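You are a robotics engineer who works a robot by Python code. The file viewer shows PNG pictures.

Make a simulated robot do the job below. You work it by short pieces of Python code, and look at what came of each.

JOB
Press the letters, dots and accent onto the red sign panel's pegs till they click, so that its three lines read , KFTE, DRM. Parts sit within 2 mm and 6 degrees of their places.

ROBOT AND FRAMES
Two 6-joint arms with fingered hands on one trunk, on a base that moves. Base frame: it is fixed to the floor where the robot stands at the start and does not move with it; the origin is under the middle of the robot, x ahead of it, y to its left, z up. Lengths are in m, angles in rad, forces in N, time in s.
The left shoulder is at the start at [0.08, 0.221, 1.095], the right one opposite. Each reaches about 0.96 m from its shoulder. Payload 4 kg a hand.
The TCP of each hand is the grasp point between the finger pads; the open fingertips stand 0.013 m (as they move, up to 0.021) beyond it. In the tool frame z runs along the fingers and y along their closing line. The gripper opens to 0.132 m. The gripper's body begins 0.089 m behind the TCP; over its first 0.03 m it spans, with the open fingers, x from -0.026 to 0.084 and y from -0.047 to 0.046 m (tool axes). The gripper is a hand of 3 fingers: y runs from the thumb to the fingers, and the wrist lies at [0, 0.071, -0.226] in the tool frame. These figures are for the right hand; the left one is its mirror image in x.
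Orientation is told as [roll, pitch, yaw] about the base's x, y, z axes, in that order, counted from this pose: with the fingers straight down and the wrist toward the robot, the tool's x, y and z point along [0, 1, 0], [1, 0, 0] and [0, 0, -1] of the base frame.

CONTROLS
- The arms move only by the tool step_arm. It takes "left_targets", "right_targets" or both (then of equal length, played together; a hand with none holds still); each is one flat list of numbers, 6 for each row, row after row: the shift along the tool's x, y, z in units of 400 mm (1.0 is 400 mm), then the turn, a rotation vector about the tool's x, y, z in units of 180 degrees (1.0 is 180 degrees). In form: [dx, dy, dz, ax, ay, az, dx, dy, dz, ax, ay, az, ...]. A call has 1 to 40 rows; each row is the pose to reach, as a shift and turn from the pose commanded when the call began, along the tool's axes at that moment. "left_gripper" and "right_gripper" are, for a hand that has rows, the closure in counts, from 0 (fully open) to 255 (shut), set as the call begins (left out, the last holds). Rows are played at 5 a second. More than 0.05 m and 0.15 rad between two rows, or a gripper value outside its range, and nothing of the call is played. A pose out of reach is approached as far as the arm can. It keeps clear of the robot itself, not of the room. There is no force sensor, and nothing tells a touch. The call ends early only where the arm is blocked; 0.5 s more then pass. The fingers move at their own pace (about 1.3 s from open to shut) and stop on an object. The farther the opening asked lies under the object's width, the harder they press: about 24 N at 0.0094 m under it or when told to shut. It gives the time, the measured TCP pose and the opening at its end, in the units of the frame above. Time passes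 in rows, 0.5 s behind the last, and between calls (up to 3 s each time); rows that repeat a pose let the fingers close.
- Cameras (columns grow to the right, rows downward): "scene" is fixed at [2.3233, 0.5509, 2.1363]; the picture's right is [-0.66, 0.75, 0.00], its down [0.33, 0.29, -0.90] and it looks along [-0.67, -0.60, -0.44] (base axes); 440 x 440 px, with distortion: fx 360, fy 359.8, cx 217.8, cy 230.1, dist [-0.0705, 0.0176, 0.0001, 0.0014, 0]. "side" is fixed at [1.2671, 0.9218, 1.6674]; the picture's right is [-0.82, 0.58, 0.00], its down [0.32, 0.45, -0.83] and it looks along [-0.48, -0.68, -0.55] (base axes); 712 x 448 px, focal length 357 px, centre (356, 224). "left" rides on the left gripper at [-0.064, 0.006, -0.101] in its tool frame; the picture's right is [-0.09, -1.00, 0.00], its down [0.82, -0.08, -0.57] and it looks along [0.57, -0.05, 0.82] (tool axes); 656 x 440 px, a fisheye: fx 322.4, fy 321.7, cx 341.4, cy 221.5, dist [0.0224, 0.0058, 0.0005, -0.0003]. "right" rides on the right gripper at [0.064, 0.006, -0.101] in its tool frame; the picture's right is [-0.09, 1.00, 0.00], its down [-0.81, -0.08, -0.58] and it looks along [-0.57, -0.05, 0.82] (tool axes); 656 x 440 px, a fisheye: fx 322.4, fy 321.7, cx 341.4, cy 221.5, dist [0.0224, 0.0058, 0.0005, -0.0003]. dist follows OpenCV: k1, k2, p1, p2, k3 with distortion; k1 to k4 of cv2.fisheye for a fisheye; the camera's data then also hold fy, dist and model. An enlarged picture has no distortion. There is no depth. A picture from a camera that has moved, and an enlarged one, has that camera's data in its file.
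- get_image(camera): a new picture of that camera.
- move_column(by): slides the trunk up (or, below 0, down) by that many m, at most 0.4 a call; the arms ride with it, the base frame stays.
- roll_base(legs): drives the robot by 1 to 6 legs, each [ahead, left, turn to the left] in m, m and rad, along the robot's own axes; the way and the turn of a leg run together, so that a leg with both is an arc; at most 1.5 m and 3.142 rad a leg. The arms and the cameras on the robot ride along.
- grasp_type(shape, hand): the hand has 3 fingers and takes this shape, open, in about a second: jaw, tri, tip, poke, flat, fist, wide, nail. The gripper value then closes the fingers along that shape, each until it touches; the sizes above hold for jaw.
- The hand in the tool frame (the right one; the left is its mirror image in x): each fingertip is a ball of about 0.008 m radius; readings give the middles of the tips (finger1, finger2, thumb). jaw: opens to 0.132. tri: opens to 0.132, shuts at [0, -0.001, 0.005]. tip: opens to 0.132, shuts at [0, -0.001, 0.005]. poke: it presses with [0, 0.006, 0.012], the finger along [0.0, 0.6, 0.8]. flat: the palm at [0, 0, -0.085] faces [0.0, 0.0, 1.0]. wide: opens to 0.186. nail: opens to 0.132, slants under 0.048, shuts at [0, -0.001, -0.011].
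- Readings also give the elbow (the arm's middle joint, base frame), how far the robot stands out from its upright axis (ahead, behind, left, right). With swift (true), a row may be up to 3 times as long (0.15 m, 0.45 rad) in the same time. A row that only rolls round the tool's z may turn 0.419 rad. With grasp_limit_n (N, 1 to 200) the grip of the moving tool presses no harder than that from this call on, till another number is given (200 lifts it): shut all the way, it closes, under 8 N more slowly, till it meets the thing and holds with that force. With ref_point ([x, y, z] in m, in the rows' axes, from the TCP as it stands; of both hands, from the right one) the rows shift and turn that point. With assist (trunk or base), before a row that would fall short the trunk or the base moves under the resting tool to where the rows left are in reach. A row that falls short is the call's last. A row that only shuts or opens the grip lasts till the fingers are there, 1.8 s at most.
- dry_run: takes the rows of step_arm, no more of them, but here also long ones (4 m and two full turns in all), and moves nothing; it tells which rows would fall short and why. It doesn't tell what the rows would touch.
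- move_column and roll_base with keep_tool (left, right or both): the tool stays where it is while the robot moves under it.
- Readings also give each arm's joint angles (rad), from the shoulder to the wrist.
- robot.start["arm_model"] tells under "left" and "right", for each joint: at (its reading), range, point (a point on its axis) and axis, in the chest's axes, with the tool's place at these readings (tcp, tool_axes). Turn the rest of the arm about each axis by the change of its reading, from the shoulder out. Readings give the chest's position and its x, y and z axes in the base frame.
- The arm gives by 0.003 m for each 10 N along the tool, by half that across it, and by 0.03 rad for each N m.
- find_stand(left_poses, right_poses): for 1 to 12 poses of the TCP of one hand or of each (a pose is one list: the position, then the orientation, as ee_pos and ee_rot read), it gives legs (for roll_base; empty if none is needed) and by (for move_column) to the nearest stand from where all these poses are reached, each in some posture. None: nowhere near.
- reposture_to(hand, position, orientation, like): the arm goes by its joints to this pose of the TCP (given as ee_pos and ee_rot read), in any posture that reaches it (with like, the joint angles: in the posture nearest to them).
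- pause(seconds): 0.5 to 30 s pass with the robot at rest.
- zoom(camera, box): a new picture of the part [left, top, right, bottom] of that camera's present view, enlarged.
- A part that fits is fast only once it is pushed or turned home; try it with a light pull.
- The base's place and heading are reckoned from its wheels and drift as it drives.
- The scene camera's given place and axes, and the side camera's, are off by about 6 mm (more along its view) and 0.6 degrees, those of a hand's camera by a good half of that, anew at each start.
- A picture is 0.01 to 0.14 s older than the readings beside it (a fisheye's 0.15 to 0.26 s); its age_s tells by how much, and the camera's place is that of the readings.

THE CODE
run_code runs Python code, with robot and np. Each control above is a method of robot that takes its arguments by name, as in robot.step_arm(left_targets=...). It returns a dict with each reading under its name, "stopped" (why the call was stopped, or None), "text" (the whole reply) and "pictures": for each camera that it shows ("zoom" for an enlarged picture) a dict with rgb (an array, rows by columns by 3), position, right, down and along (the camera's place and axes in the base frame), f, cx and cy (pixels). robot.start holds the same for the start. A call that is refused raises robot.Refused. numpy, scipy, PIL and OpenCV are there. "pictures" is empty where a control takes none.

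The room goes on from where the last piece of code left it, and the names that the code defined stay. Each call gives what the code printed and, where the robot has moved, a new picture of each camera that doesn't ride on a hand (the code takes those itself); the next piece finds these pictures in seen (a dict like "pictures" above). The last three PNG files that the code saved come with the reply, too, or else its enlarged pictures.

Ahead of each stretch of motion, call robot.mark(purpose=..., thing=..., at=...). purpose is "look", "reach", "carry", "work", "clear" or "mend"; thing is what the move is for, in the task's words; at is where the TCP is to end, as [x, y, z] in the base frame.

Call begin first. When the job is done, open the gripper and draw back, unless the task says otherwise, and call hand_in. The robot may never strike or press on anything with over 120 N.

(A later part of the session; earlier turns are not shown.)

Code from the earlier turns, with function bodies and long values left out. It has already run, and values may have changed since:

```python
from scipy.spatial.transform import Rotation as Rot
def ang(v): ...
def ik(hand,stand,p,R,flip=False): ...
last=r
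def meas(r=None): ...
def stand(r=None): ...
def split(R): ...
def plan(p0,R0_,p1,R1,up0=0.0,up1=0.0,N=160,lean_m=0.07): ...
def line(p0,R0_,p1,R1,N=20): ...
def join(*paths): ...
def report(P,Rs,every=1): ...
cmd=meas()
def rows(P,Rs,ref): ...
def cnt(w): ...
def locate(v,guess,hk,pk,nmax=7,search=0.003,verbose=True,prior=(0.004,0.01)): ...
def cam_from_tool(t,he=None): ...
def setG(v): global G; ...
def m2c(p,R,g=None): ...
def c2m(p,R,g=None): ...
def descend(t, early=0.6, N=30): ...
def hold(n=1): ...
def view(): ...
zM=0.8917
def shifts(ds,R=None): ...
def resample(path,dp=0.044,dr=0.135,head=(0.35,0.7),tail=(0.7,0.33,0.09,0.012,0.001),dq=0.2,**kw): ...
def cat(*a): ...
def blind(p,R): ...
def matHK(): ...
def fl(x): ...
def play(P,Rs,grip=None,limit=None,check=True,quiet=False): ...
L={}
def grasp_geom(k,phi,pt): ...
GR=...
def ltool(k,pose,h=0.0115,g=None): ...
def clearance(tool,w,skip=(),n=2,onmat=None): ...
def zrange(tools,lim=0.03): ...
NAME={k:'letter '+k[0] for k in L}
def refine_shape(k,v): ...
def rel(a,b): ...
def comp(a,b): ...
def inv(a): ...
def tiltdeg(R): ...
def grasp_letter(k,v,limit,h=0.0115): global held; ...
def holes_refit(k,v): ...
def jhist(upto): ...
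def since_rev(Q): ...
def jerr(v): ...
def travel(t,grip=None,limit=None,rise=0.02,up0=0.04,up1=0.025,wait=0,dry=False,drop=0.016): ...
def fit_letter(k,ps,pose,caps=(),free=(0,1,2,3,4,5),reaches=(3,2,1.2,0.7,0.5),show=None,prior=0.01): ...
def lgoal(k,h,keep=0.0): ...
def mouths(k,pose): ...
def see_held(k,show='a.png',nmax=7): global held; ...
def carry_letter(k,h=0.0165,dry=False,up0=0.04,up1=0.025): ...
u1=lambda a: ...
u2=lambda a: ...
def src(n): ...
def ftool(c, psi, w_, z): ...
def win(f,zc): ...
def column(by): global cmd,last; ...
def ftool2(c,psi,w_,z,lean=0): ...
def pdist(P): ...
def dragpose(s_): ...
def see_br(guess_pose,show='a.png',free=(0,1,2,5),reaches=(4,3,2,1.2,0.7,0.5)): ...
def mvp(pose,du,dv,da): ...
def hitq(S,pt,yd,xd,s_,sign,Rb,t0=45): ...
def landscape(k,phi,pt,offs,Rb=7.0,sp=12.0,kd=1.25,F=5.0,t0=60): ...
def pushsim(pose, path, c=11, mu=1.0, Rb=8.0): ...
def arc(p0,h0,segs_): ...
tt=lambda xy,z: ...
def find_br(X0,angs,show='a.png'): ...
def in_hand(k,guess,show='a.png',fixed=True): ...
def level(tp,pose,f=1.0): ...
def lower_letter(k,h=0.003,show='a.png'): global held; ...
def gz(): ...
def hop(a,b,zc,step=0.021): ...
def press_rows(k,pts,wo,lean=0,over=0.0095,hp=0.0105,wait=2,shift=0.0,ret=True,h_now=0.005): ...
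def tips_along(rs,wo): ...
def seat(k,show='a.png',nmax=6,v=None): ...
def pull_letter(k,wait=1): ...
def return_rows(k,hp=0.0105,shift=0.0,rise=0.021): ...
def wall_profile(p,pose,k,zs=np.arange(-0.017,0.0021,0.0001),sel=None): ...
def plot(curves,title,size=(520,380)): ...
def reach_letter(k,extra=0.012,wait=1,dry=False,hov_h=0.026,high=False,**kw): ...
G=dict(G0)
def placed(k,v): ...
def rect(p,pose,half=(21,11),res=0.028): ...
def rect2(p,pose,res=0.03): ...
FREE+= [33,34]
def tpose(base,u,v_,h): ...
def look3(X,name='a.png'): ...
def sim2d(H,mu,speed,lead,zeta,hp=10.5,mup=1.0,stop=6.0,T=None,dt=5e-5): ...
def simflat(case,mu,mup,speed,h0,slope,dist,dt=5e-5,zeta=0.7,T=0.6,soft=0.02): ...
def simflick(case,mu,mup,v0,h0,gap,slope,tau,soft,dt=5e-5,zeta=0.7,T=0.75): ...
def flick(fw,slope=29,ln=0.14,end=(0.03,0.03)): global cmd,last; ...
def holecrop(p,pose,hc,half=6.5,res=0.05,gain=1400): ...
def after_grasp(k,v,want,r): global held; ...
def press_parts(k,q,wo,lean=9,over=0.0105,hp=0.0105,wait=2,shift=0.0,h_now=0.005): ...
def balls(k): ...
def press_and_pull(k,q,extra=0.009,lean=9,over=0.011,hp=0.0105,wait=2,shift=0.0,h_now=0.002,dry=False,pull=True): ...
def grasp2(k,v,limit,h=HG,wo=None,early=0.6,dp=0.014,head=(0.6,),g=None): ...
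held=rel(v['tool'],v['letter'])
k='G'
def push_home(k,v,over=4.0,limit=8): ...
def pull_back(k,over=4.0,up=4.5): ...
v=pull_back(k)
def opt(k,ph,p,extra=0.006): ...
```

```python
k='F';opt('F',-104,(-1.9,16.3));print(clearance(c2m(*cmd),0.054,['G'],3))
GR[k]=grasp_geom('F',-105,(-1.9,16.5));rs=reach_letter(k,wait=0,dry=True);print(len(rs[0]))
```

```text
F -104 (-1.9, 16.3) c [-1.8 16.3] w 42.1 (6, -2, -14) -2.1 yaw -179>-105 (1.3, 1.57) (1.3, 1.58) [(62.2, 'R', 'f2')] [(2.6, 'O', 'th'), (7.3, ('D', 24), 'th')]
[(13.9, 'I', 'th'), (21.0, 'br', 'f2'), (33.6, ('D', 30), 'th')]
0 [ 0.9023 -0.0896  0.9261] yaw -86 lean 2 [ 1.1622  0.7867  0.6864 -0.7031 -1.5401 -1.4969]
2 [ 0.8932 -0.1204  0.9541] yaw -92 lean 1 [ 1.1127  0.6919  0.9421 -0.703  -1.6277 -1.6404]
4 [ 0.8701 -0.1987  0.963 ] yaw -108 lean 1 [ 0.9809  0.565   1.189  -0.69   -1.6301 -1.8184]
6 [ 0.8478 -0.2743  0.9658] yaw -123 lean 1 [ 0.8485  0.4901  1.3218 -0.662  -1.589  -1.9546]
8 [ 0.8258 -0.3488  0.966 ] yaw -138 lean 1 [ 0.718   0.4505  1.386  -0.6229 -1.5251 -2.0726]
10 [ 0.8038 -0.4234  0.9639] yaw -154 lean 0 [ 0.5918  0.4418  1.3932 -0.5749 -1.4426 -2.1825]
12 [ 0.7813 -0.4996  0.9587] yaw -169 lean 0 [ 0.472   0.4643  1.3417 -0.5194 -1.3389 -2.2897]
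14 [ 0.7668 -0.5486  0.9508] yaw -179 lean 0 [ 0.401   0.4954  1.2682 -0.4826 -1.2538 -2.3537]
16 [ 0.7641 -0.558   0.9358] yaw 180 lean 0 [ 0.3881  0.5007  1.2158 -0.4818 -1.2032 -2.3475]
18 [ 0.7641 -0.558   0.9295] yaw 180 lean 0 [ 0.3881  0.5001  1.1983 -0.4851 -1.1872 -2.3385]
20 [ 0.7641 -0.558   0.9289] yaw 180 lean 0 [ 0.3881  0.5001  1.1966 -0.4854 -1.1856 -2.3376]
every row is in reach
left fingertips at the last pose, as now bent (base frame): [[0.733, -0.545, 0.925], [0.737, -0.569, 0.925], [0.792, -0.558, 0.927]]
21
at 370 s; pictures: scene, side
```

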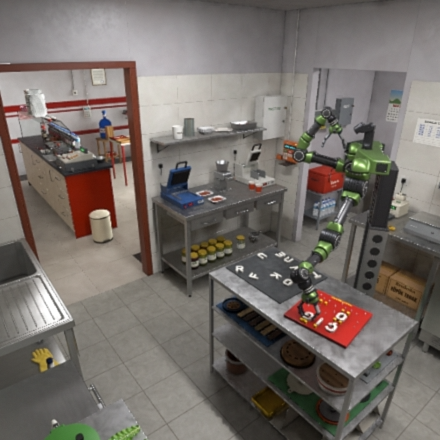

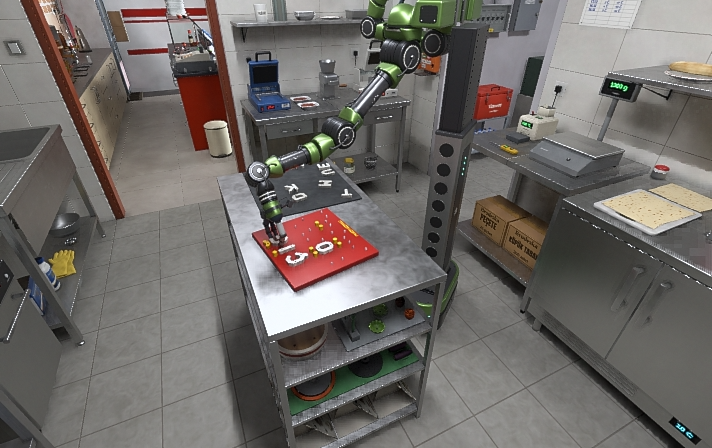

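```python
v=reach_letter(k,extra=0.012,wait=0);holes_refit(k,v);refine_shape(k,v)
print(L[k]['nodes'].round(1).tolist())
for ph,vv in[(-108.5,17),(-107,16.5),(-107,17.5),(-105,16.5),(-105,17.5)]: opt(k,ph,(-1.9,vv))
```

```text
rows 21 stopped None t 374.6 pos [ 0.7626 -0.5595  0.931 ] err mm [-1.5 -1.5  2.1] rot err [ 0.11 -0.12  0.32] w 0.0535 chest 1.4585
seen F.0:0.08 F.1:0.02 R.0:0.11 R.1:0.06 U1.0:0.08 U1.1:0.05
tool in map [ 0.7591 -0.5471  0.932 ] yaw 179.69 lean [-0.05 -0.08] cmd-map mm [  4.9 -10.8  -3.1] [ 0.05  0.08 -0.15]
letter seen off by mm [-0.1  -0.13 -0.61] [ 0.    0.   -0.13] {'n': [(168, 56)], 'res': [0.3], 'grow': [0.31, -0.03]}
hover off by [ 0.3 -1.   0.1]
holes moved [[0.04, 0.07], [0.02, -0.0]] spacing 52.31 pegs 52.39
goal angle -1.21
on plane: off [-0.17  0.17  0.  ] -0.05 nodes moved 0.28 r 6.1
free fit off [-0.   -0.04 -0.17] [-0.16  0.04 -0.02] {'n': [(173, 56)], 'res': [0.04], 'grow': [0.03, -0.03]}
[[-16.9, -23.8], [-16.9, -0.0], [-16.9, 23.8], [8.9, -0.0], [16.9, 23.8]]
F -108.5 (-1.9, 17) c [-1.7 16.9] w 42.8 (4, -3, -7) -0.0 yaw 176>-110 (1.3, 1.57) (1.3, 1.58) [(64.6, 'R', 'f2')] [(4.9, ('D', 24), 'th'), (5.1, 'O', 'th')]
F -107 (-1.9, 16.5) c [-1.7 16.5] w 42.6 (4, -3, -11) -0.6 yaw 178>-108 (1.3, 1.57) (1.3, 1.58) [(64.0, 'R', 'f2')] [(4.0, 'O', 'th'), (5.8, ('D', 24), 'th')]
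F -107 (-1.9, 17.5) c [-1.6 17.4] w 42.8 (8, 1, -7) -0.7 yaw 178>-108 (1.3, 1.57) (1.3, 1.58) [(63.2, 'R', 'f2')] [(4.7, 'O', 'th'), (5.1, ('D', 24), 'th')]
F -105 (-1.9, 16.5) c [-1.7 16.4] w 42.4 (6, -1, -13) -1.6 yaw 180>-106 (1.3, 1.57) (1.3, 1.58) [(62.8, 'R', 'f2')] [(3.1, 'O', 'th'), (6.7, ('D', 24), 'th')]
F -105 (-1.9, 17.5) c [-1.5 17.4] w 42.5 (10, 3, -9) -1.7 yaw 180>-106 (1.3, 1.57) (1.3, 1.58) [(61.9, 'R', 'f2')] [(3.8, 'O', 'th'), (6.0, ('D', 24), 'th')]
at 375 s; pictures: scene, side, a.png
```

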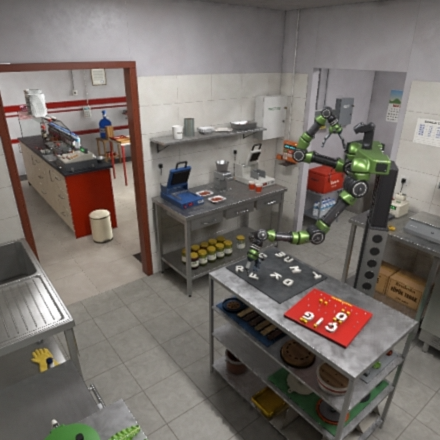

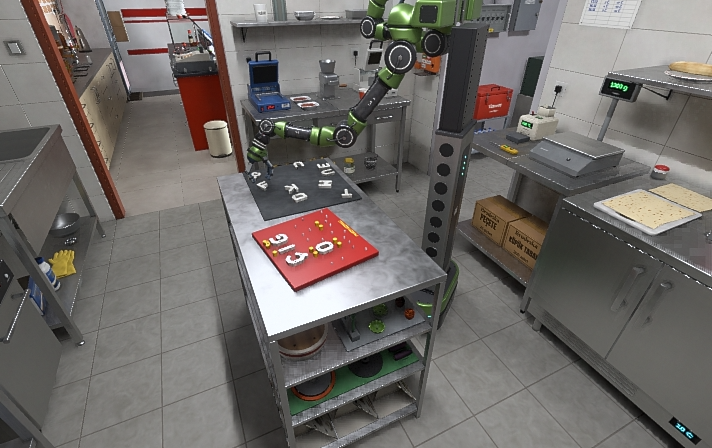

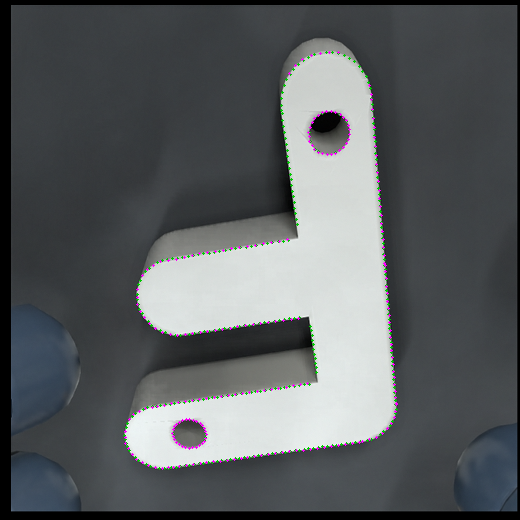

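```python
def go_down(k,v,h=0.0105,wo=None,early=0.6,dp=0.014,head=(0.6,),bias=(0,0,0)):
    want=ltool(k,v['letter'],h);t=m2c(*want);t=(t[0]+np.array(bias)/1000,t[1])
    play(*resample(descend(t,early=early),dp=dp,head=head,tail=(0.5,0.1)),grip=None if wo is None else cnt(wo),quiet=True)
    w=view();guess=cam_from_tool(c2m(*cmd));locate(w,guess,matHK(),FREE,nmax=5,search=0.003,verbose=False,prior=(0.002,0.003));setG(w)
    e=w['tool'][0]-want[0];print('refs',len(w['ob']),'off wanted',(e*1000).round(1),'in tool',(e@want[1]*1000).round(1),'nails over mat %.1f'%((w['tool'][0][2]-zM-0.013)*1000));return want,e
def shut(k,v,want,limit=4,fix=None):
    r=play(*(hold(1) if fix is None else shifts([fix]*7)),grip=255,limit=limit);w=after_grasp(k,v,want,r);balls(k);print('nails over its bottom %.1f'%(held[0][2]*1000+0.8));return w
GR[k]=grasp_geom(k,-108,(-1.9,17.2));print(GR[k])
want,e=go_down(k,v,0.0103,bias=(-0.6,0.5,0))
```

```text
{'phi': -108, 'c': array([-1.6503, 17.1189]), 'w': np.float64(0.04282500000000342), 'ang': (6, -2, -7), 'df': np.float64(-0.2)}
tool in map [ 0.7589 -0.5456  0.9067] yaw 176.59 lean [ 0.01 -0.  ] cmd-map mm [  4.1 -11.4  -3.3] [ 0.04  0.08 -0.25]
refs 6 off wanted [0.3 1.  0.2] in tool [-1.1 -0.2 -0.2] nails over mat 2.0
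at 376 s; pictures: scene, side, 1383_zoom.png, 1384_zoom.png, 1385_zoom.png
```

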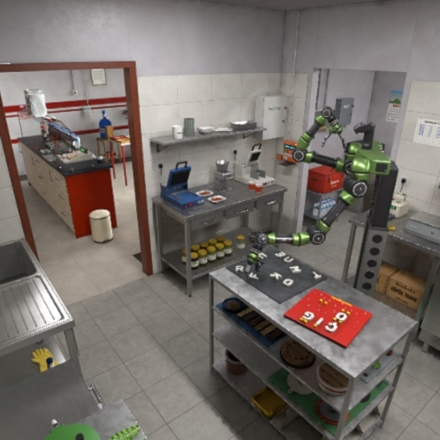

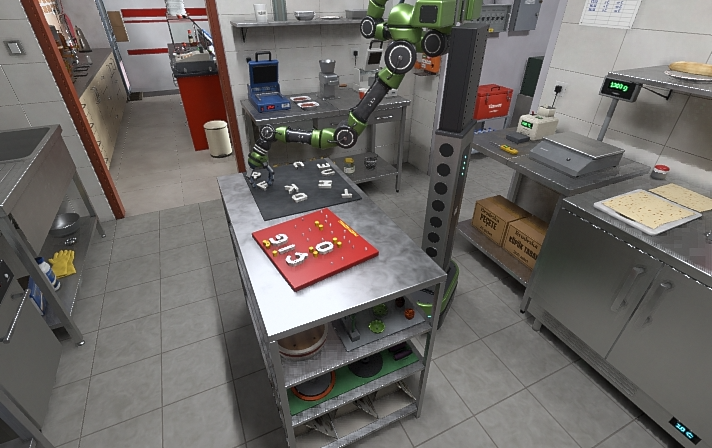

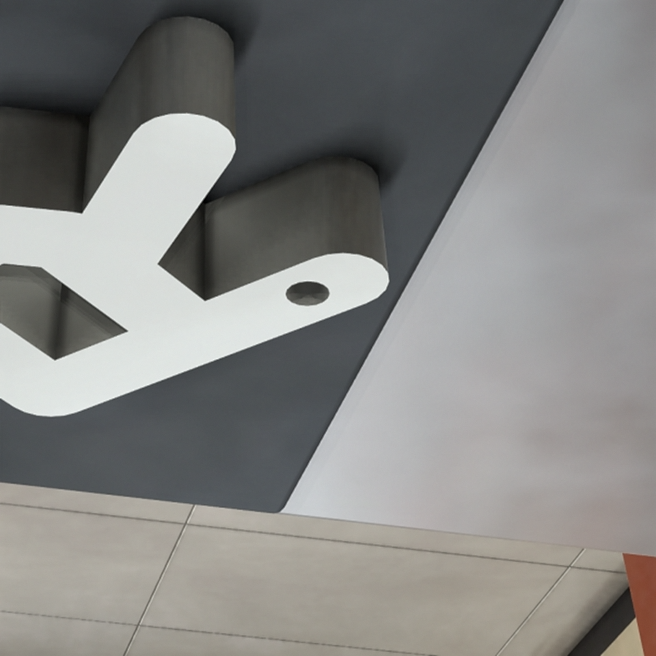

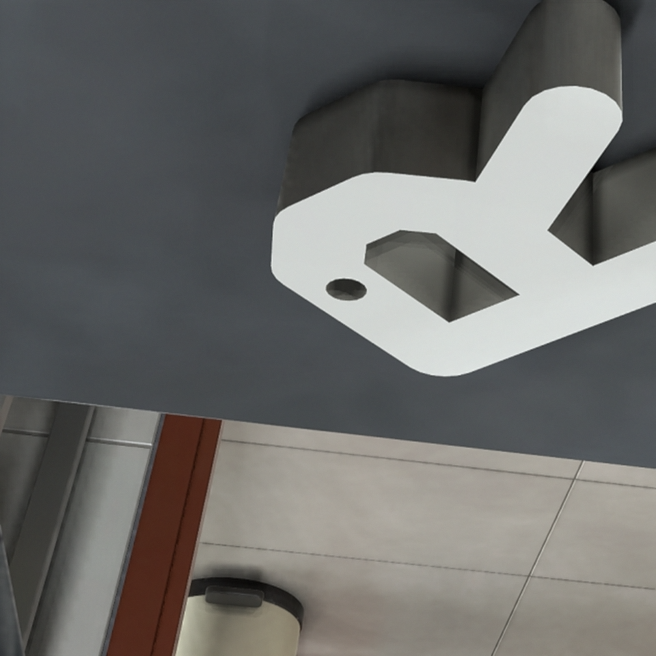

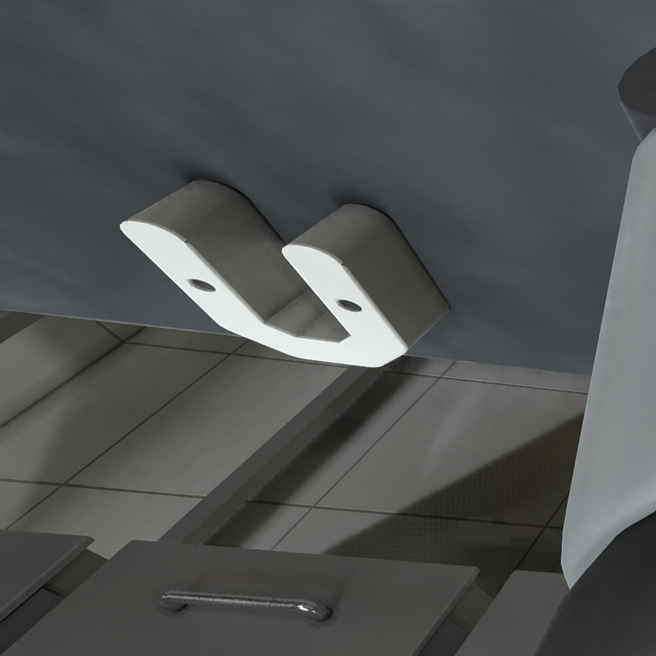

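```python
w=shut(k,v,want,4)
rs=carry_letter(k,dry=True);print(len(rs[0]))
```

```text
rows 1 stopped None t 377.1 pos [ 0.7626 -0.557   0.9041] err mm [-0.4 -0.   0.7] rot err [ 0.17 -0.26  0.47] w 0.0392 chest 1.4585
tool in map [ 0.7591 -0.5459  0.9061] yaw 176.60 lean [ 0.03 -0.01] cmd-map mm [  3.9 -11.1  -2.7] [ 0.02  0.09 -0.26]
off wanted [ 0.4  0.8 -0.4] 4 tips [[-0.012, 0.0287, 0.0063], [0.0125, 0.0282, 0.0048], [0.0002, -0.0281, 0.0042]]
letter moved [-0.38 -0.62 -0.14] [-0.2 -0.7 -0.1] {'n': [(179, 56)], 'res': [0.04], 'grow': [0.04, -0.03]}
ball centres over its bottom [8.5 9.9 9.9] width 0.0392
balls [[20.9, -4.3, -5.3], [27.9, 19.2, -3.9], [-29.5, 24.7, -3.9]] gap [-1.3 -2.1 -1.3] normals deg [-19. -23. 176.]
nails over its bottom 1.6
0 [ 0.763  -0.557   0.9122] yaw 176 lean 0 [ 0.3983  0.4916  1.1611 -0.4608 -1.118  -2.3804]
2 [ 0.7655 -0.5213  0.9447] yaw -179 lean 0 [ 0.4439  0.4391  1.3392 -0.4512 -1.2425 -2.414 ]
4 [ 0.7718 -0.4342  0.9556] yaw -169 lean 0 [ 0.5686  0.3393  1.5238 -0.4714 -1.3469 -2.3934]
6 [ 0.7781 -0.3466  0.9609] yaw -157 lean 0 [ 0.7131  0.2748  1.6331 -0.4965 -1.4163 -2.3585]
8 [ 0.7844 -0.2589  0.9634] yaw -144 lean 0 [ 0.8734  0.2467  1.6803 -0.522  -1.4635 -2.3159]
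10 [ 0.7907 -0.1711  0.9635] yaw -131 lean 1 [ 1.042   0.2567  1.6673 -0.5462 -1.4913 -2.2668]
12 [ 0.797  -0.0834  0.9605] yaw -118 lean 1 [ 1.2091  0.3043  1.5909 -0.5686 -1.4972 -2.2081]
14 [ 0.8009 -0.029   0.9541] yaw -110 lean 1 [ 1.308   0.3512  1.5033 -0.5823 -1.4818 -2.1603]
16 [ 0.8016 -0.0188  0.9395] yaw -109 lean 1 [ 1.3259  0.3563  1.4532 -0.587  -1.4477 -2.1306]
18 [ 0.8016 -0.0188  0.9332] yaw -109 lean 1 [ 1.3259  0.3541  1.4377 -0.5883 -1.433  -2.1207]
20 [ 0.8016 -0.0188  0.9326] yaw -109 lean 1 [ 1.3259  0.3539  1.4362 -0.5884 -1.4316 -2.1198]
every row is in reach
left fingertips at the last pose, as now bent (base frame): [[0.778, -0.042, 0.929], [0.801, -0.049, 0.93], [0.808, 0.008, 0.93]]
21
at 377 s; pictures: scene, side, b.png
```

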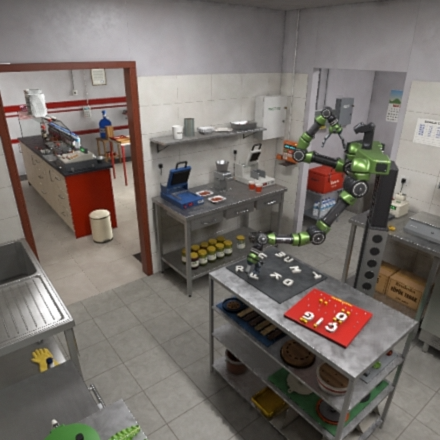

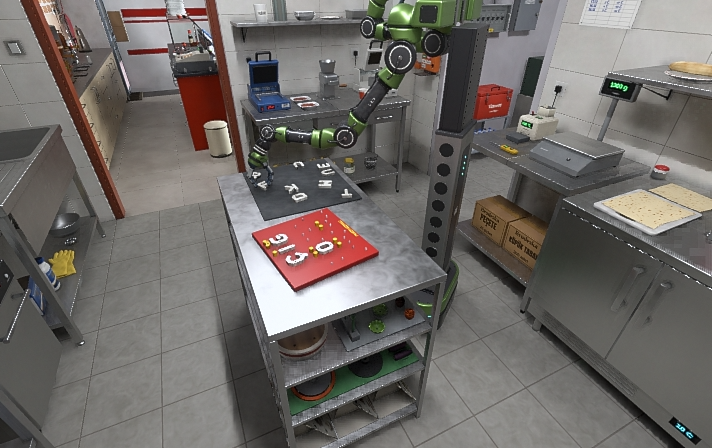

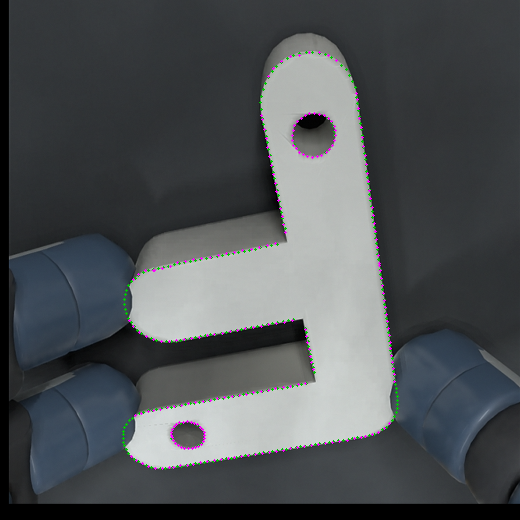

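```python
v=carry_letter(k);print(last['left_gripper_width']);balls(k);print(held[0]*1000,clearance(lgoal(k,0.001),0.040,[k],3))
```

```text
rows 21 stopped None t 381.5 pos [ 0.8006 -0.0182  0.9358] err mm [-1.   0.6  3.2] rot err [ 0.07 -0.2   0.01] w 0.039 chest 1.4579
tool in map [ 0.7966 -0.0111  0.9363] yaw -109.06 lean [-0.72  0.3 ] cmd-map mm [ 5.  -7.7 -3.8] [0.11 0.08 0.07]
hand: mouths-pegs [[1.14, -1.08, 17.16], [0.93, -1.22, 17.93]] tilt [-0.1 -0.9] {'n': [(146, 56)], 'res': [0.05], 'grow': [0.05, -0.02]}
all:  mouths-pegs [[1.02, -0.97, 17.58], [0.84, -1.07, 17.99]] tilt [ 0.4 -0.8] {'n': [(146, 56), (75, 56), (104, 44)], 'res': [0.04, 0.21, 0.22], 'grow': [0.04, -0.01, -0.0, 0.03, -0.08, 0.08]}
refs 15 slid in hand [ 0.3   0.16 -0.26] static offset [ 5.5 -8.6 -2.8] tips [[-0.012, 0.0287, 0.0063], [0.0125, 0.0282, 0.0048], [0.0002, -0.0281, 0.0042]]
0.039
balls [[20.7, -4.5, -5.3], [27.6, 19.0, -4.1], [-29.7, 24.4, -4.8]] gap [-1.4 -2.2 -1.1] normals deg [-21. -24. 178.]
[-14.0403   7.7289   0.5086] [(4.3, 'O', 'th'), (6.9, ('D', 24), 'th'), (13.3, ('p', 9), 'f2')]
at 382 s; pictures: scene, side, a.png
```

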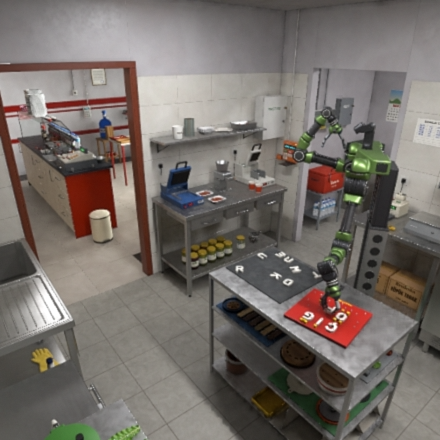

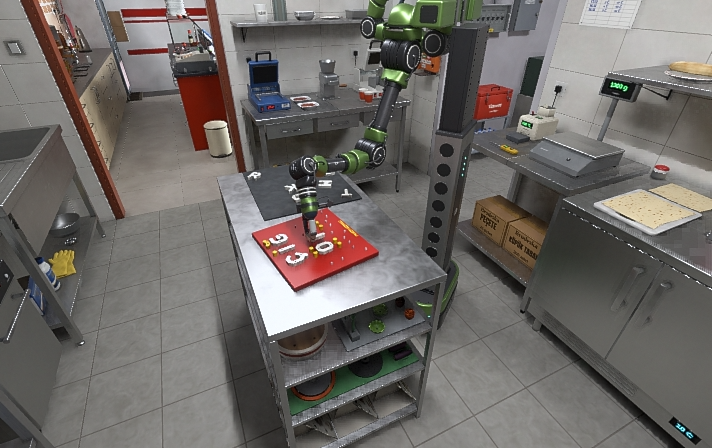

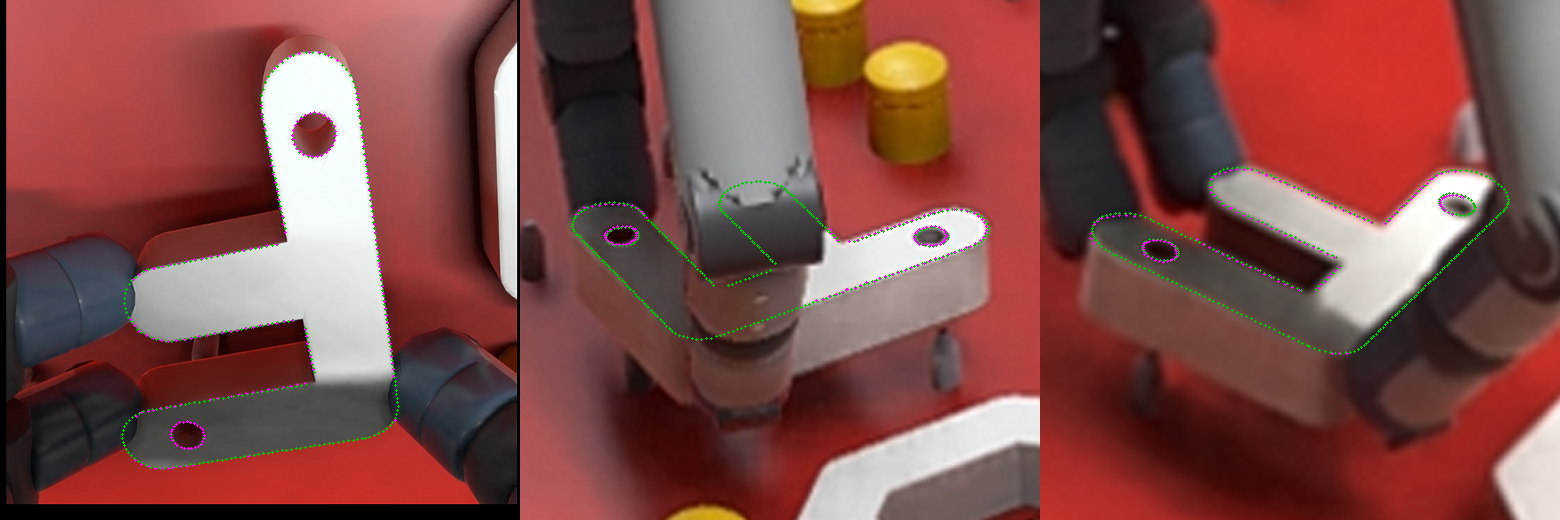

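```python
v=lower_letter(k,0.0028);print(last['left_gripper_width'],(meas()[0]-cmd[0])*1000,held[0]*1000)
```

```text
tool in map [ 0.7955 -0.0095  0.9224] yaw -108.93 lean [-1.18  1.18] cmd-map mm [ 5.4 -8.2 -5. ] [0.15 0.05 0.14]
hand: mouths-pegs [[-0.17, 0.19, 3.53], [-0.21, 0.28, 4.03]] tilt [-0.6 -0.3] {'n': [(167, 56)], 'res': [0.05], 'grow': [0.05, -0.01]}
all:  mouths-pegs [[-0.06, 0.17, 3.37], [-0.08, 0.3, 3.78]] tilt [-0.5 -0.2] {'n': [(167, 56), (99, 56), (129, 46)], 'res': [0.08, 0.17, 0.17], 'grow': [0.08, -0.02, 0.04, -0.04, -0.01, 0.04]}
refs 7 slid in hand [0.38 0.07 0.43] static offset [ 5.5 -8.6 -2.8] tips [[-0.012, 0.0287, 0.0063], [0.0125, 0.0282, 0.0048], [0.0002, -0.0281, 0.0042]]
0.039 [-2.5947  0.8506  1.8378] [-13.6644   7.8016   0.939 ]
at 383 s; pictures: scene, side, a.png
```

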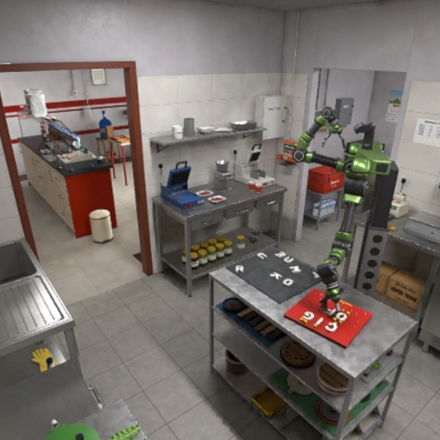

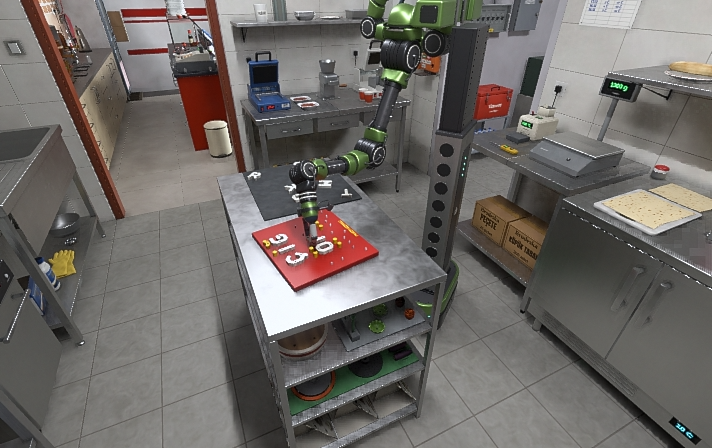

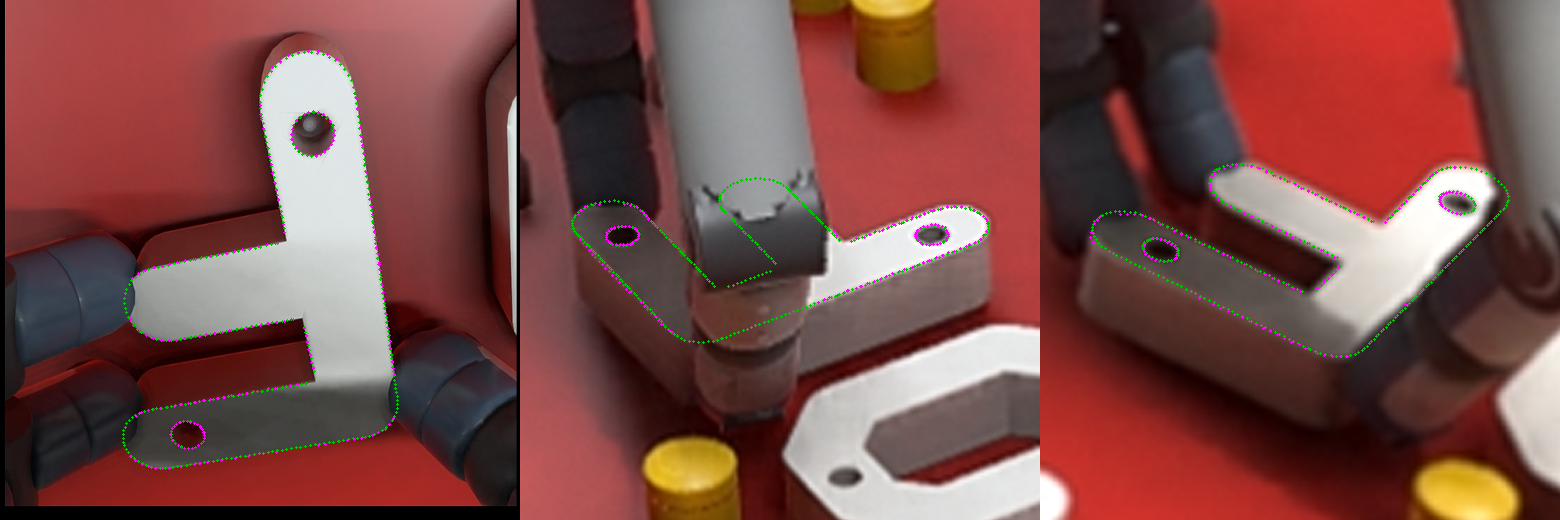

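```python
push_home(k,v);v2=seat(k,show=None)
if v2['zs'][2].mean()<1.5:
    v=pull_back(k);print(last['left_gripper_width'])
```

```text
rows 4 stopped None t 384.1 pos [ 0.7982 -0.0156  0.9171] err mm [-2.7  2.1  6.5] rot err [ 0.12 -0.19 -0.14] w 0.0392 chest 1.4584
tool in map [ 0.7955 -0.0094  0.9179] yaw -108.95 lean [-1.07  1.  ] cmd-map mm [ 5.4 -8.2 -7.3] [0.04 0.23 0.16]
hand z  [[0.02, -0.1, 0.35], [-0.06, -0.05, 0.44]] tilt [-0.3  0.1] [(177, 56)] [0.04]
fixed z [[0.04, -0.02, 0.91], [-0.04, 0.02, 0.91]] tilt [0. 0.] [(102, 56), (146, 45)] [0.29, 0.24]
all     [[-0.23, -0.07, 0.98], [-0.19, 0.15, 0.47]] tilt [0.2 0.5] [(178, 56), (106, 56), (147, 45)] [0.04, 0.28, 0.16]
refs 8 tips [[-0.0112, 0.0281, 0.0052], [0.0125, 0.0282, 0.0048], [0.0003, -0.0273, 0.0035]]
rows 5 stopped None t 385.4 pos [ 0.7981 -0.0167  0.9193] err mm [-2.8  1.   0.2] rot err [-0.01  0.16 -0.03] w 0.0395 chest 1.4581
tool in map [ 0.7939 -0.0122  0.9249] yaw -108.95 lean [-1.18  1.06] cmd-map mm [ 7.  -5.4 -5.9] [0.15 0.17 0.16]
hand z  [[0.68, -0.18, 2.34], [0.51, -0.19, 4.57]] tilt [-0.8 -2.5] [(93, 8)] [0.1]
fixed z [[0.04, -0.02, 1.04], [-0.04, 0.02, 1.04]] tilt [0. 0.] [(101, 56), (125, 29)] [0.24, 0.25]
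all     [[0.87, -0.93, 0.67], [1.98, 0.92, 1.9]] tilt [ 0.  -1.6] [(62, 10), (99, 56), (132, 35)] [0.23, 0.24, 0.17]
refs 1 tips [[-0.0112, 0.0281, 0.0052], [0.0125, 0.0282, 0.0048], [-0.0001, -0.0274, 0.0038]]
0.0395
at 385 s; pictures: scene, side, a.png
```

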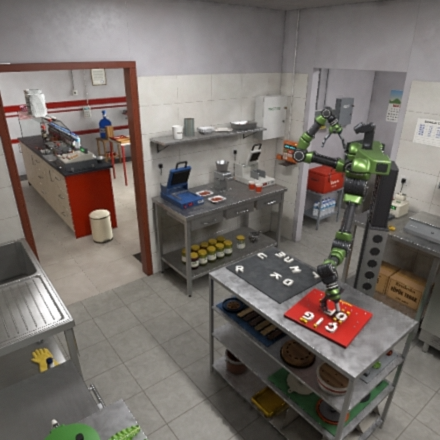

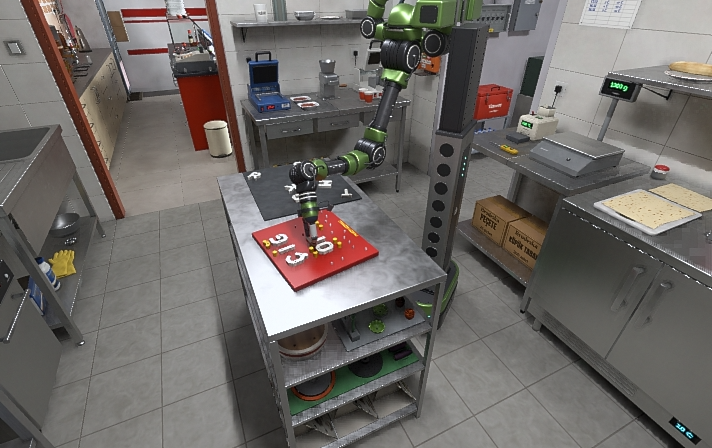

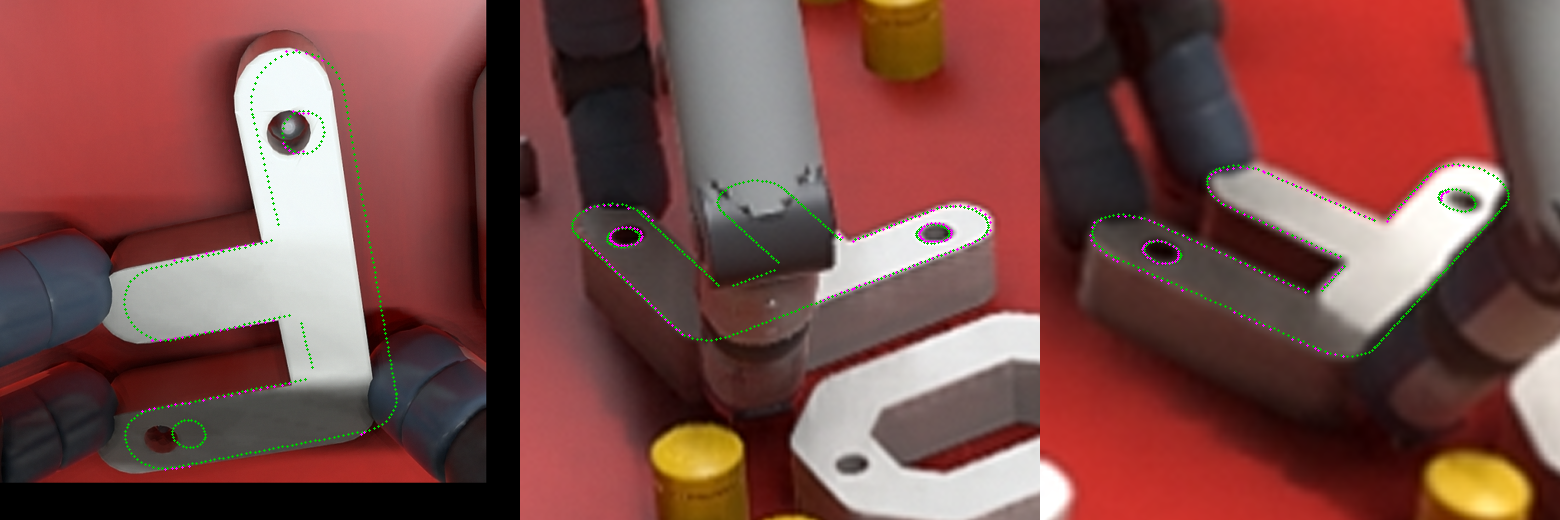

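```python
def pull_back(k,over=4.0,up=5.0):
    global G
    robot.mark(purpose='work',thing=NAME[k],at=fl(cmd[0]+[0,0,(over+up)/1000]))
    play(*shifts([(0,0,0.6*over),(0,0,over+0.3*up),(0,0,over+0.75*up),(0,0,over+up*0.96),(0,0,over+up)]),grip=255,limit=3)
    G=gz();G['pc']=G['pc']+[0,0,0.001];return seat(k)
setG(v2);G=gz();G['pc']=G['pc']+[0,0,0.001];v=seat(k)
```

```text
tool in map [ 0.7955 -0.0094  0.9179] yaw -108.95 lean [-1.07  1.  ] cmd-map mm [ 5.4 -8.2 -7.3] [0.04 0.23 0.16]
tool in map [ 0.7953 -0.0096  0.9192] yaw -108.91 lean [-1.2   1.38] cmd-map mm [ 5.6 -8.  -0.1] [ 0.16 -0.15  0.12]
hand z  [[0.08, -0.11, 0.38], [0.0, -0.06, 0.68]] tilt [-0.3 -0.2] [(176, 56)] [0.05]
fixed z [[0.04, -0.02, 1.01], [-0.04, 0.02, 1.01]] tilt [0. 0.] [(99, 56), (130, 46)] [0.25, 0.22]
all     [[-0.16, -0.13, 0.97], [-0.11, 0.09, 0.66]] tilt [0.2 0.3] [(174, 56), (98, 56), (137, 46)] [0.05, 0.24, 0.17]
refs 8 tips [[-0.0112, 0.0281, 0.0052], [0.0125, 0.0282, 0.0048], [-0.0001, -0.0274, 0.0038]]
at 385 s; pictures: a.png
```

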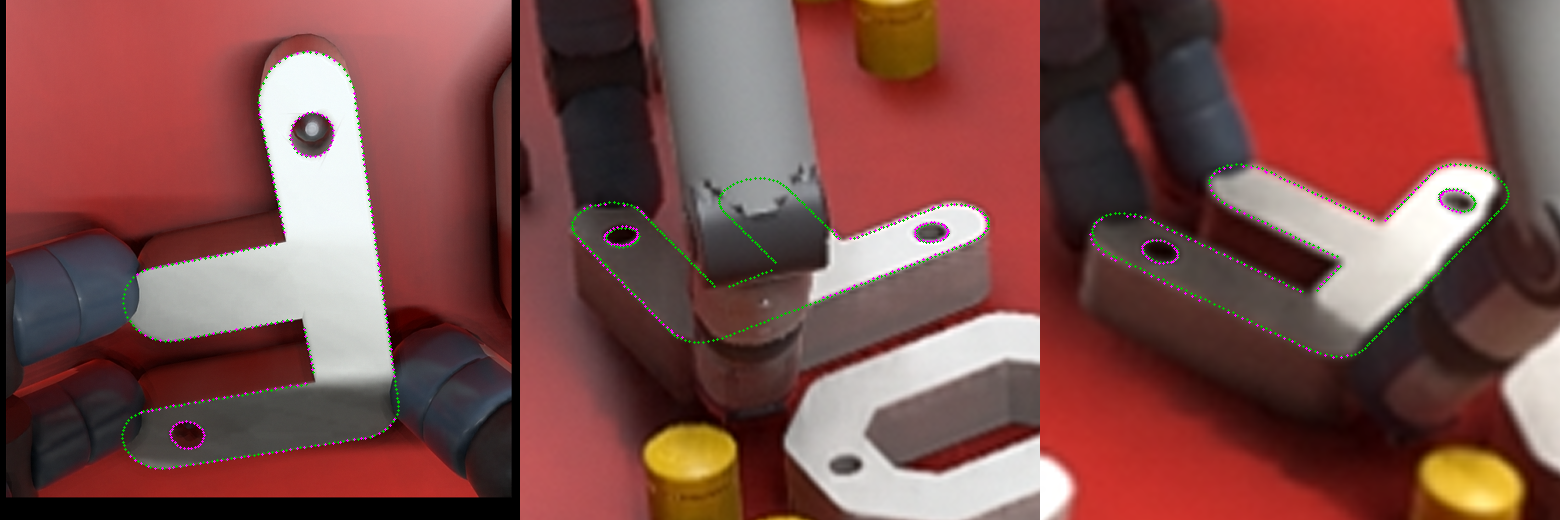

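```python
placed('F',v);print(clearance(c2m(*cmd),0.046,['F'],3))
k='R';rs=reach_letter(k,wait=0,dry=True);print(len(rs[0]))
```

```text
[(2.3, 'O', 'th'), (5.4, ('D', 24), 'th'), (11.8, ('p', 9), 'f2')]
0 [ 0.8009 -0.0177  0.928 ] yaw -109 lean 2 [ 1.328   0.3607  1.4161 -0.5845 -1.435  -2.1193]
2 [ 0.7996 -0.0396  0.9506] yaw -101 lean 1 [ 1.2771  0.3669  1.4709 -0.6418 -1.5758 -1.9928]
4 [ 0.7971 -0.0806  0.957 ] yaw -86 lean 5 [ 1.1878  0.3458  1.5168 -0.7091 -1.7382 -1.6919]
6 [ 0.7948 -0.1186  0.9604] yaw -72 lean 13 [ 1.1134  0.2999  1.5906 -0.7048 -1.851  -1.3825]
8 [ 0.7927 -0.1545  0.9626] yaw -60 lean 22 [ 1.0524  0.2417  1.6749 -0.6322 -1.9161 -1.0652]
10 [ 0.7905 -0.19    0.9641] yaw -47 lean 31 [ 1.0034  0.1806  1.7537 -0.5017 -1.9327 -0.7467]
12 [ 0.7883 -0.2277  0.9652] yaw -34 lean 37 [ 0.9658  0.1376  1.8055 -0.3214 -1.9275 -0.4411]
14 [ 0.7858 -0.2677  0.9659] yaw -20 lean 41 [ 0.9383  0.1285  1.818  -0.1067 -1.9296 -0.1559]
16 [ 0.7834 -0.308   0.9662] yaw -6 lean 41 [ 0.9149  0.1445  1.7979  0.1178 -1.9276  0.1208]
18 [ 0.7811 -0.3472  0.9662] yaw 8 lean 37 [ 0.8882  0.1904  1.7404  0.3288 -1.9309  0.4044]
20 [ 0.7789 -0.3837  0.9659] yaw 22 lean 30 [ 0.8535  0.2643  1.6456  0.5043 -1.9329  0.7031]
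22 [ 0.7768 -0.4186  0.9654] yaw 34 lean 22 [ 0.8106  0.3478  1.5285  0.6339 -1.9     1.0072]
24 [ 0.7746 -0.4543  0.9645] yaw 48 lean 14 [ 0.7589  0.4235  1.412   0.7104 -1.8111  1.3044]
26 [ 0.7724 -0.4917  0.9633] yaw 62 lean 8 [ 0.6978  0.4859  1.3105  0.7262 -1.6744  1.5913]
28 [ 0.77   -0.5309  0.9616] yaw 77 lean 3 [ 0.6275  0.5316  1.2339  0.6803 -1.5025  1.874 ]
30 [ 0.7676 -0.5708  0.9593] yaw 92 lean 1 [ 0.5494  0.565   1.1753  0.5745 -1.3138  2.1654]
32 [ 0.7652 -0.6106  0.9559] yaw 108 lean 0 [ 0.4669  0.6012  1.1064  0.4091 -1.1305  2.4856]
34 [ 0.7631 -0.6451  0.9511] yaw 122 lean 0 [ 0.3942  0.6512  1.0064  0.2139 -0.9893  2.8074]
36 [ 0.7622 -0.6601  0.9438] yaw 128 lean 0 [ 0.3629  0.6837  0.9279  0.1149 -0.9217  2.9624]
38 [ 0.7622 -0.6601  0.9313] yaw 128 lean 0 [ 0.3629  0.6882  0.8834  0.1186 -0.882   2.9564]
40 [ 0.7622 -0.6601  0.9288] yaw 128 lean 0 [ 0.3629  0.6894  0.8739  0.1194 -0.8737  2.9551]
41 [ 0.7622 -0.6601  0.9287] yaw 128 lean 0 [ 0.3629  0.6895  0.8735  0.1195 -0.8734  2.9551]
every row is in reach
left fingertips at the last pose, as now bent (base frame): [[0.753, -0.63, 0.926], [0.734, -0.645, 0.926], [0.778, -0.682, 0.927]]
42
at 385 s; pictures: scene, side
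```

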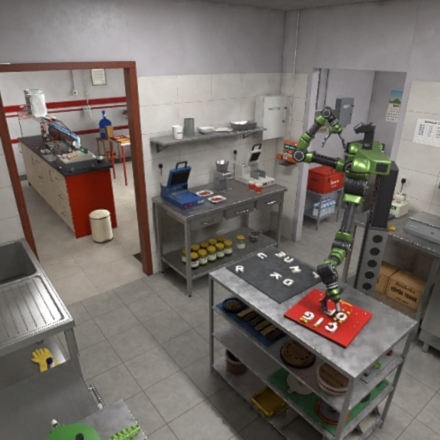

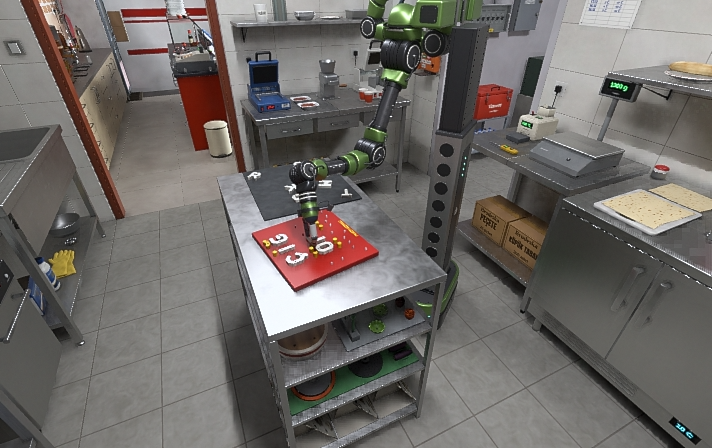

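```python
res=[]
for ph in np.arange(-82,-20,2.):
    xd=np.array([-np.cos(np.radians(ph)),-np.sin(np.radians(ph))])
    for o in np.arange(-22,22.1,1.):
        g=grasp_geom('R',ph,tuple(xd*o))
        if abs(g['df'])<3.2 and g['w']>0.01 and g['w']<0.07: res.append((max(map(abs,g['ang'])),ph,o,g))
res.sort(key=lambda r:r[0])
for r in res[:25]: print(r[0],r[1],r[2],r[3]['c'].round(1),round(r[3]['w']*1000,1),r[3]['ang'],r[3]['df'])
for ph in(-82,-80,-78,-76,-74):
    g=grasp_geom('R',ph,(0,-10));a=blind(*ltool('R',L['R']['mat'],g=g));print(ph,ik('left',stand(),*a))
```

```text
22 -82.0 -15.0 [  0.1 -15.1] 44.9 (4, -22, 8) -3.0
23 -68.0 4.0 [-1.3  3.8] 46.2 (-23, 23, 22) -3.0
23 -68.0 5.0 [-1.5  4.8] 45.8 (-22, 23, 22) -2.1
23 -68.0 6.0 [-1.7  5.8] 45.4 (-22, 23, 22) -1.3
23 -68.0 7.0 [-1.9  6.8] 45.0 (-22, 23, 22) -0.5
23 -68.0 8.0 [-2.1  7.8] 44.6 (-22, 23, 22) 0.3
23 -68.0 9.0 [-2.3  8.8] 44.2 (-22, 23, 22) 1.1
23 -68.0 10.0 [-2.5  9.8] 43.8 (-22, 23, 22) 2.0
24 -68.0 11.0 [-2.7 10.8] 43.4 (-22, 24, 22) 2.8
24 -66.0 4.0 [-1.6  3.7] 46.7 (-24, 21, 24) -2.9
24 -66.0 5.0 [-1.8  4.7] 46.3 (-24, 21, 24) -2.1
24 -66.0 6.0 [-1.9  5.7] 45.9 (-24, 21, 24) -1.2
24 -66.0 7.0 [-2.1  6.7] 45.5 (-24, 21, 24) -0.4
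24 -66.0 8.0 [-2.3  7.7] 45.1 (-24, 21, 24) 0.4
24 -66.0 9.0 [-2.5  8.7] 44.6 (-24, 21, 24) 1.2
24 -66.0 10.0 [-2.7  9.7] 44.3 (-24, 22, 24) 2.1
24 -22.0 1.0 [-2.4 -3.4] 60.6 (-23, 24, -22) 1.2
24 -22.0 2.0 [-3.4 -3.2] 61.0 (-23, 24, -17) 2.1
24 -22.0 3.0 [-4.4 -2.9] 61.2 (-23, 24, -13) 2.9
25 -70.0 4.0 [-1.1  3.8] 45.8 (-25, 25, 20) -3.1
25 -70.0 5.0 [-1.3  4.8] 45.5 (-21, 25, 20) -2.3
25 -70.0 6.0 [-1.5  5.8] 45.1 (-20, 25, 20) -1.4
25 -70.0 7.0 [-1.7  6.8] 44.7 (-20, 25, 20) -0.6
25 -70.0 8.0 [-1.9  7.8] 44.2 (-20, 25, 20) 0.2
25 -70.0 9.0 [-2.1  8.8] 43.8 (-20, 25, 20) 1.1
-82 [ 0.346   0.7057  0.7731 -0.0128 -0.7808 -3.1218]
-80 [ 0.3419  0.7067  0.7713 -0.0483 -0.7811 -3.0667]
-78 [ 0.338   0.7082  0.7686 -0.0837 -0.7825 -3.0118]
-76 [ 0.334   0.7102  0.7649 -0.1188 -0.7848 -2.957 ]
-74 [ 0.3301  0.7127  0.7604 -0.1535 -0.788  -2.9025]
at 385 s; pictures: none, as the robot has not moved
```

```python
def travel(t,grip=None,limit=None,rise=0.02,up0=0.04,up1=0.025,wait=0,dry=False,drop=0.016):
    pre=line(cmd[0],cmd[1],cmd[0]+[0,0,rise],cmd[1],N=6);post=line(t[0]+[0,0,drop],t[1],t[0],t[1],N=6)
    path=join(pre,plan(pre[0][-1],cmd[1],post[0][0],t[1],up0,up1),post)
    for dr,dq,tail in((0.135,0.2,(0.75,0.5,0.3,0.18,0.1,0.045,0.012,0.002)),(0.143,0.22,(0.75,0.5,0.3,0.18,0.1,0.045,0.012,0.002)),(0.143,0.23,(0.7,0.42,0.22,0.1,0.03,0.004))):
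        rs=resample(path,dr=dr,dq=dq,head=(0.2,0.5,0.8),tail=tail)
        if len(rs[0])+wait<=40: break
    if wait: rs=cat((np.array([cmd[0]+[0,0,0.0003*(i+1)] for i in range(wait)]),[cmd[1]]*wait),rs)
    if dry: report(*rs,4);print(robot.dry_run(left_targets=rows(rs[0][:40],rs[1][:40],cmd))['text'][:400]);return rs
    if len(rs[0])>40:
        play(rs[0][:28],rs[1][:28],grip,limit);return play(rs[0][28:],rs[1][28:])
    return play(*rs,grip,limit)
rs=reach_letter(k,wait=0,dry=True);print(len(rs[0]))
Rr=Rot.from_matrix(np.array([cmd[1]]+list(rs[1])));print((Rr[1:]*Rr[:-1].inv()).magnitude().max())
if len(rs[0])<=40:
    v=reach_letter(k,extra=0.0465-GR[k]['w'],wait=0);holes_refit(k,v);refine_shape(k,v);print(L[k]['nodes'].round(1).tolist())
```

```text
0 [ 0.8009 -0.0177  0.928 ] yaw -109 lean 2 [ 1.328   0.3607  1.4161 -0.5845 -1.4351 -2.1194]
4 [ 0.7969 -0.0844  0.9574] yaw -85 lean 6 [ 1.1801  0.3422  1.5229 -0.7118 -1.751  -1.6626]
8 [ 0.7922 -0.1624  0.9629] yaw -57 lean 24 [ 1.0405  0.228   1.6935 -0.6079 -1.9238 -0.994 ]
12 [ 0.7874 -0.2415  0.9655] yaw -29 lean 39 [ 0.9553  0.1312  1.8138 -0.2492 -1.9282 -0.3398]
16 [ 0.7823 -0.3268  0.9663] yaw 1 lean 39 [ 0.9031  0.1636  1.7744  0.2207 -1.9306  0.2536]
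20 [ 0.7776 -0.4046  0.9656] yaw 29 lean 25 [ 0.8287  0.3152  1.5759  0.5878 -1.9201  0.8861]
24 [ 0.773  -0.4814  0.9637] yaw 58 lean 9 [ 0.7154  0.4705  1.3359  0.7281 -1.7157  1.5139]
28 [ 0.7679 -0.565   0.9596] yaw 90 lean 1 [ 0.5612  0.5604  1.1837  0.5936 -1.3416  2.1216]
32 [ 0.7632 -0.644   0.9513] yaw 121 lean 0 [ 0.3964  0.6492  1.0106  0.2208 -0.9935  2.7965]
36 [ 0.7622 -0.6601  0.9313] yaw 128 lean 0 [ 0.3629  0.6882  0.8835  0.1186 -0.882   2.9564]
39 [ 0.7622 -0.6601  0.9287] yaw 128 lean 0 [ 0.3629  0.6895  0.8735  0.1195 -0.8734  2.9551]
every row is in reach
left fingertips at the last pose, as now bent (base frame): [[0.753, -0.63, 0.925], [0.734, -0.645, 0.925], [0.778, -0.682, 0.926]]
40
0.14537403951391517
rows 40 stopped None t 393.4 pos [ 0.7596 -0.6605  0.9299] err mm [-2.6 -0.4  1.2] rot err [0.02 0.16 0.12] w 0.0461 chest 1.4581
seen R.0:0.04 R.1:0.04
tool in map [ 0.7567 -0.6482  0.9322] yaw 127.61 lean [-0.   -0.01] cmd-map mm [  5.5 -11.9  -3.5] [0.   0.01 0.04]
letter seen off by mm [-0.04  0.39  0.33] [ 0.   0.  -0.1] {'n': [(225, 56)], 'res': [0.32], 'grow': [0.33, 0.02]}
hover off by [-0.4 -0.3  0.3]
holes moved [[0.04, -0.02], [-0.03, 0.03]] spacing 47.56 pegs 47.55
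goal angle -1.34
on plane: off [-0.17  0.24  0.  ] -0.07 nodes moved 0.83 r 6.15
free fit off [0.02 0.06 0.09] [-0.09 -0.12  0.01] {'n': [(234, 56)], 'res': [0.03], 'grow': [0.03, -0.02]}
[[-16.8, -25.8], [-16.9, -2.9], [-17.0, 21.9], [3.0, -2.9], [9.9, 21.9], [10.0, -2.9], [17.0, -25.7], [16.9, 4.0], [16.9, 15.0]]
at 393 s; pictures: scene, side, a.png
```

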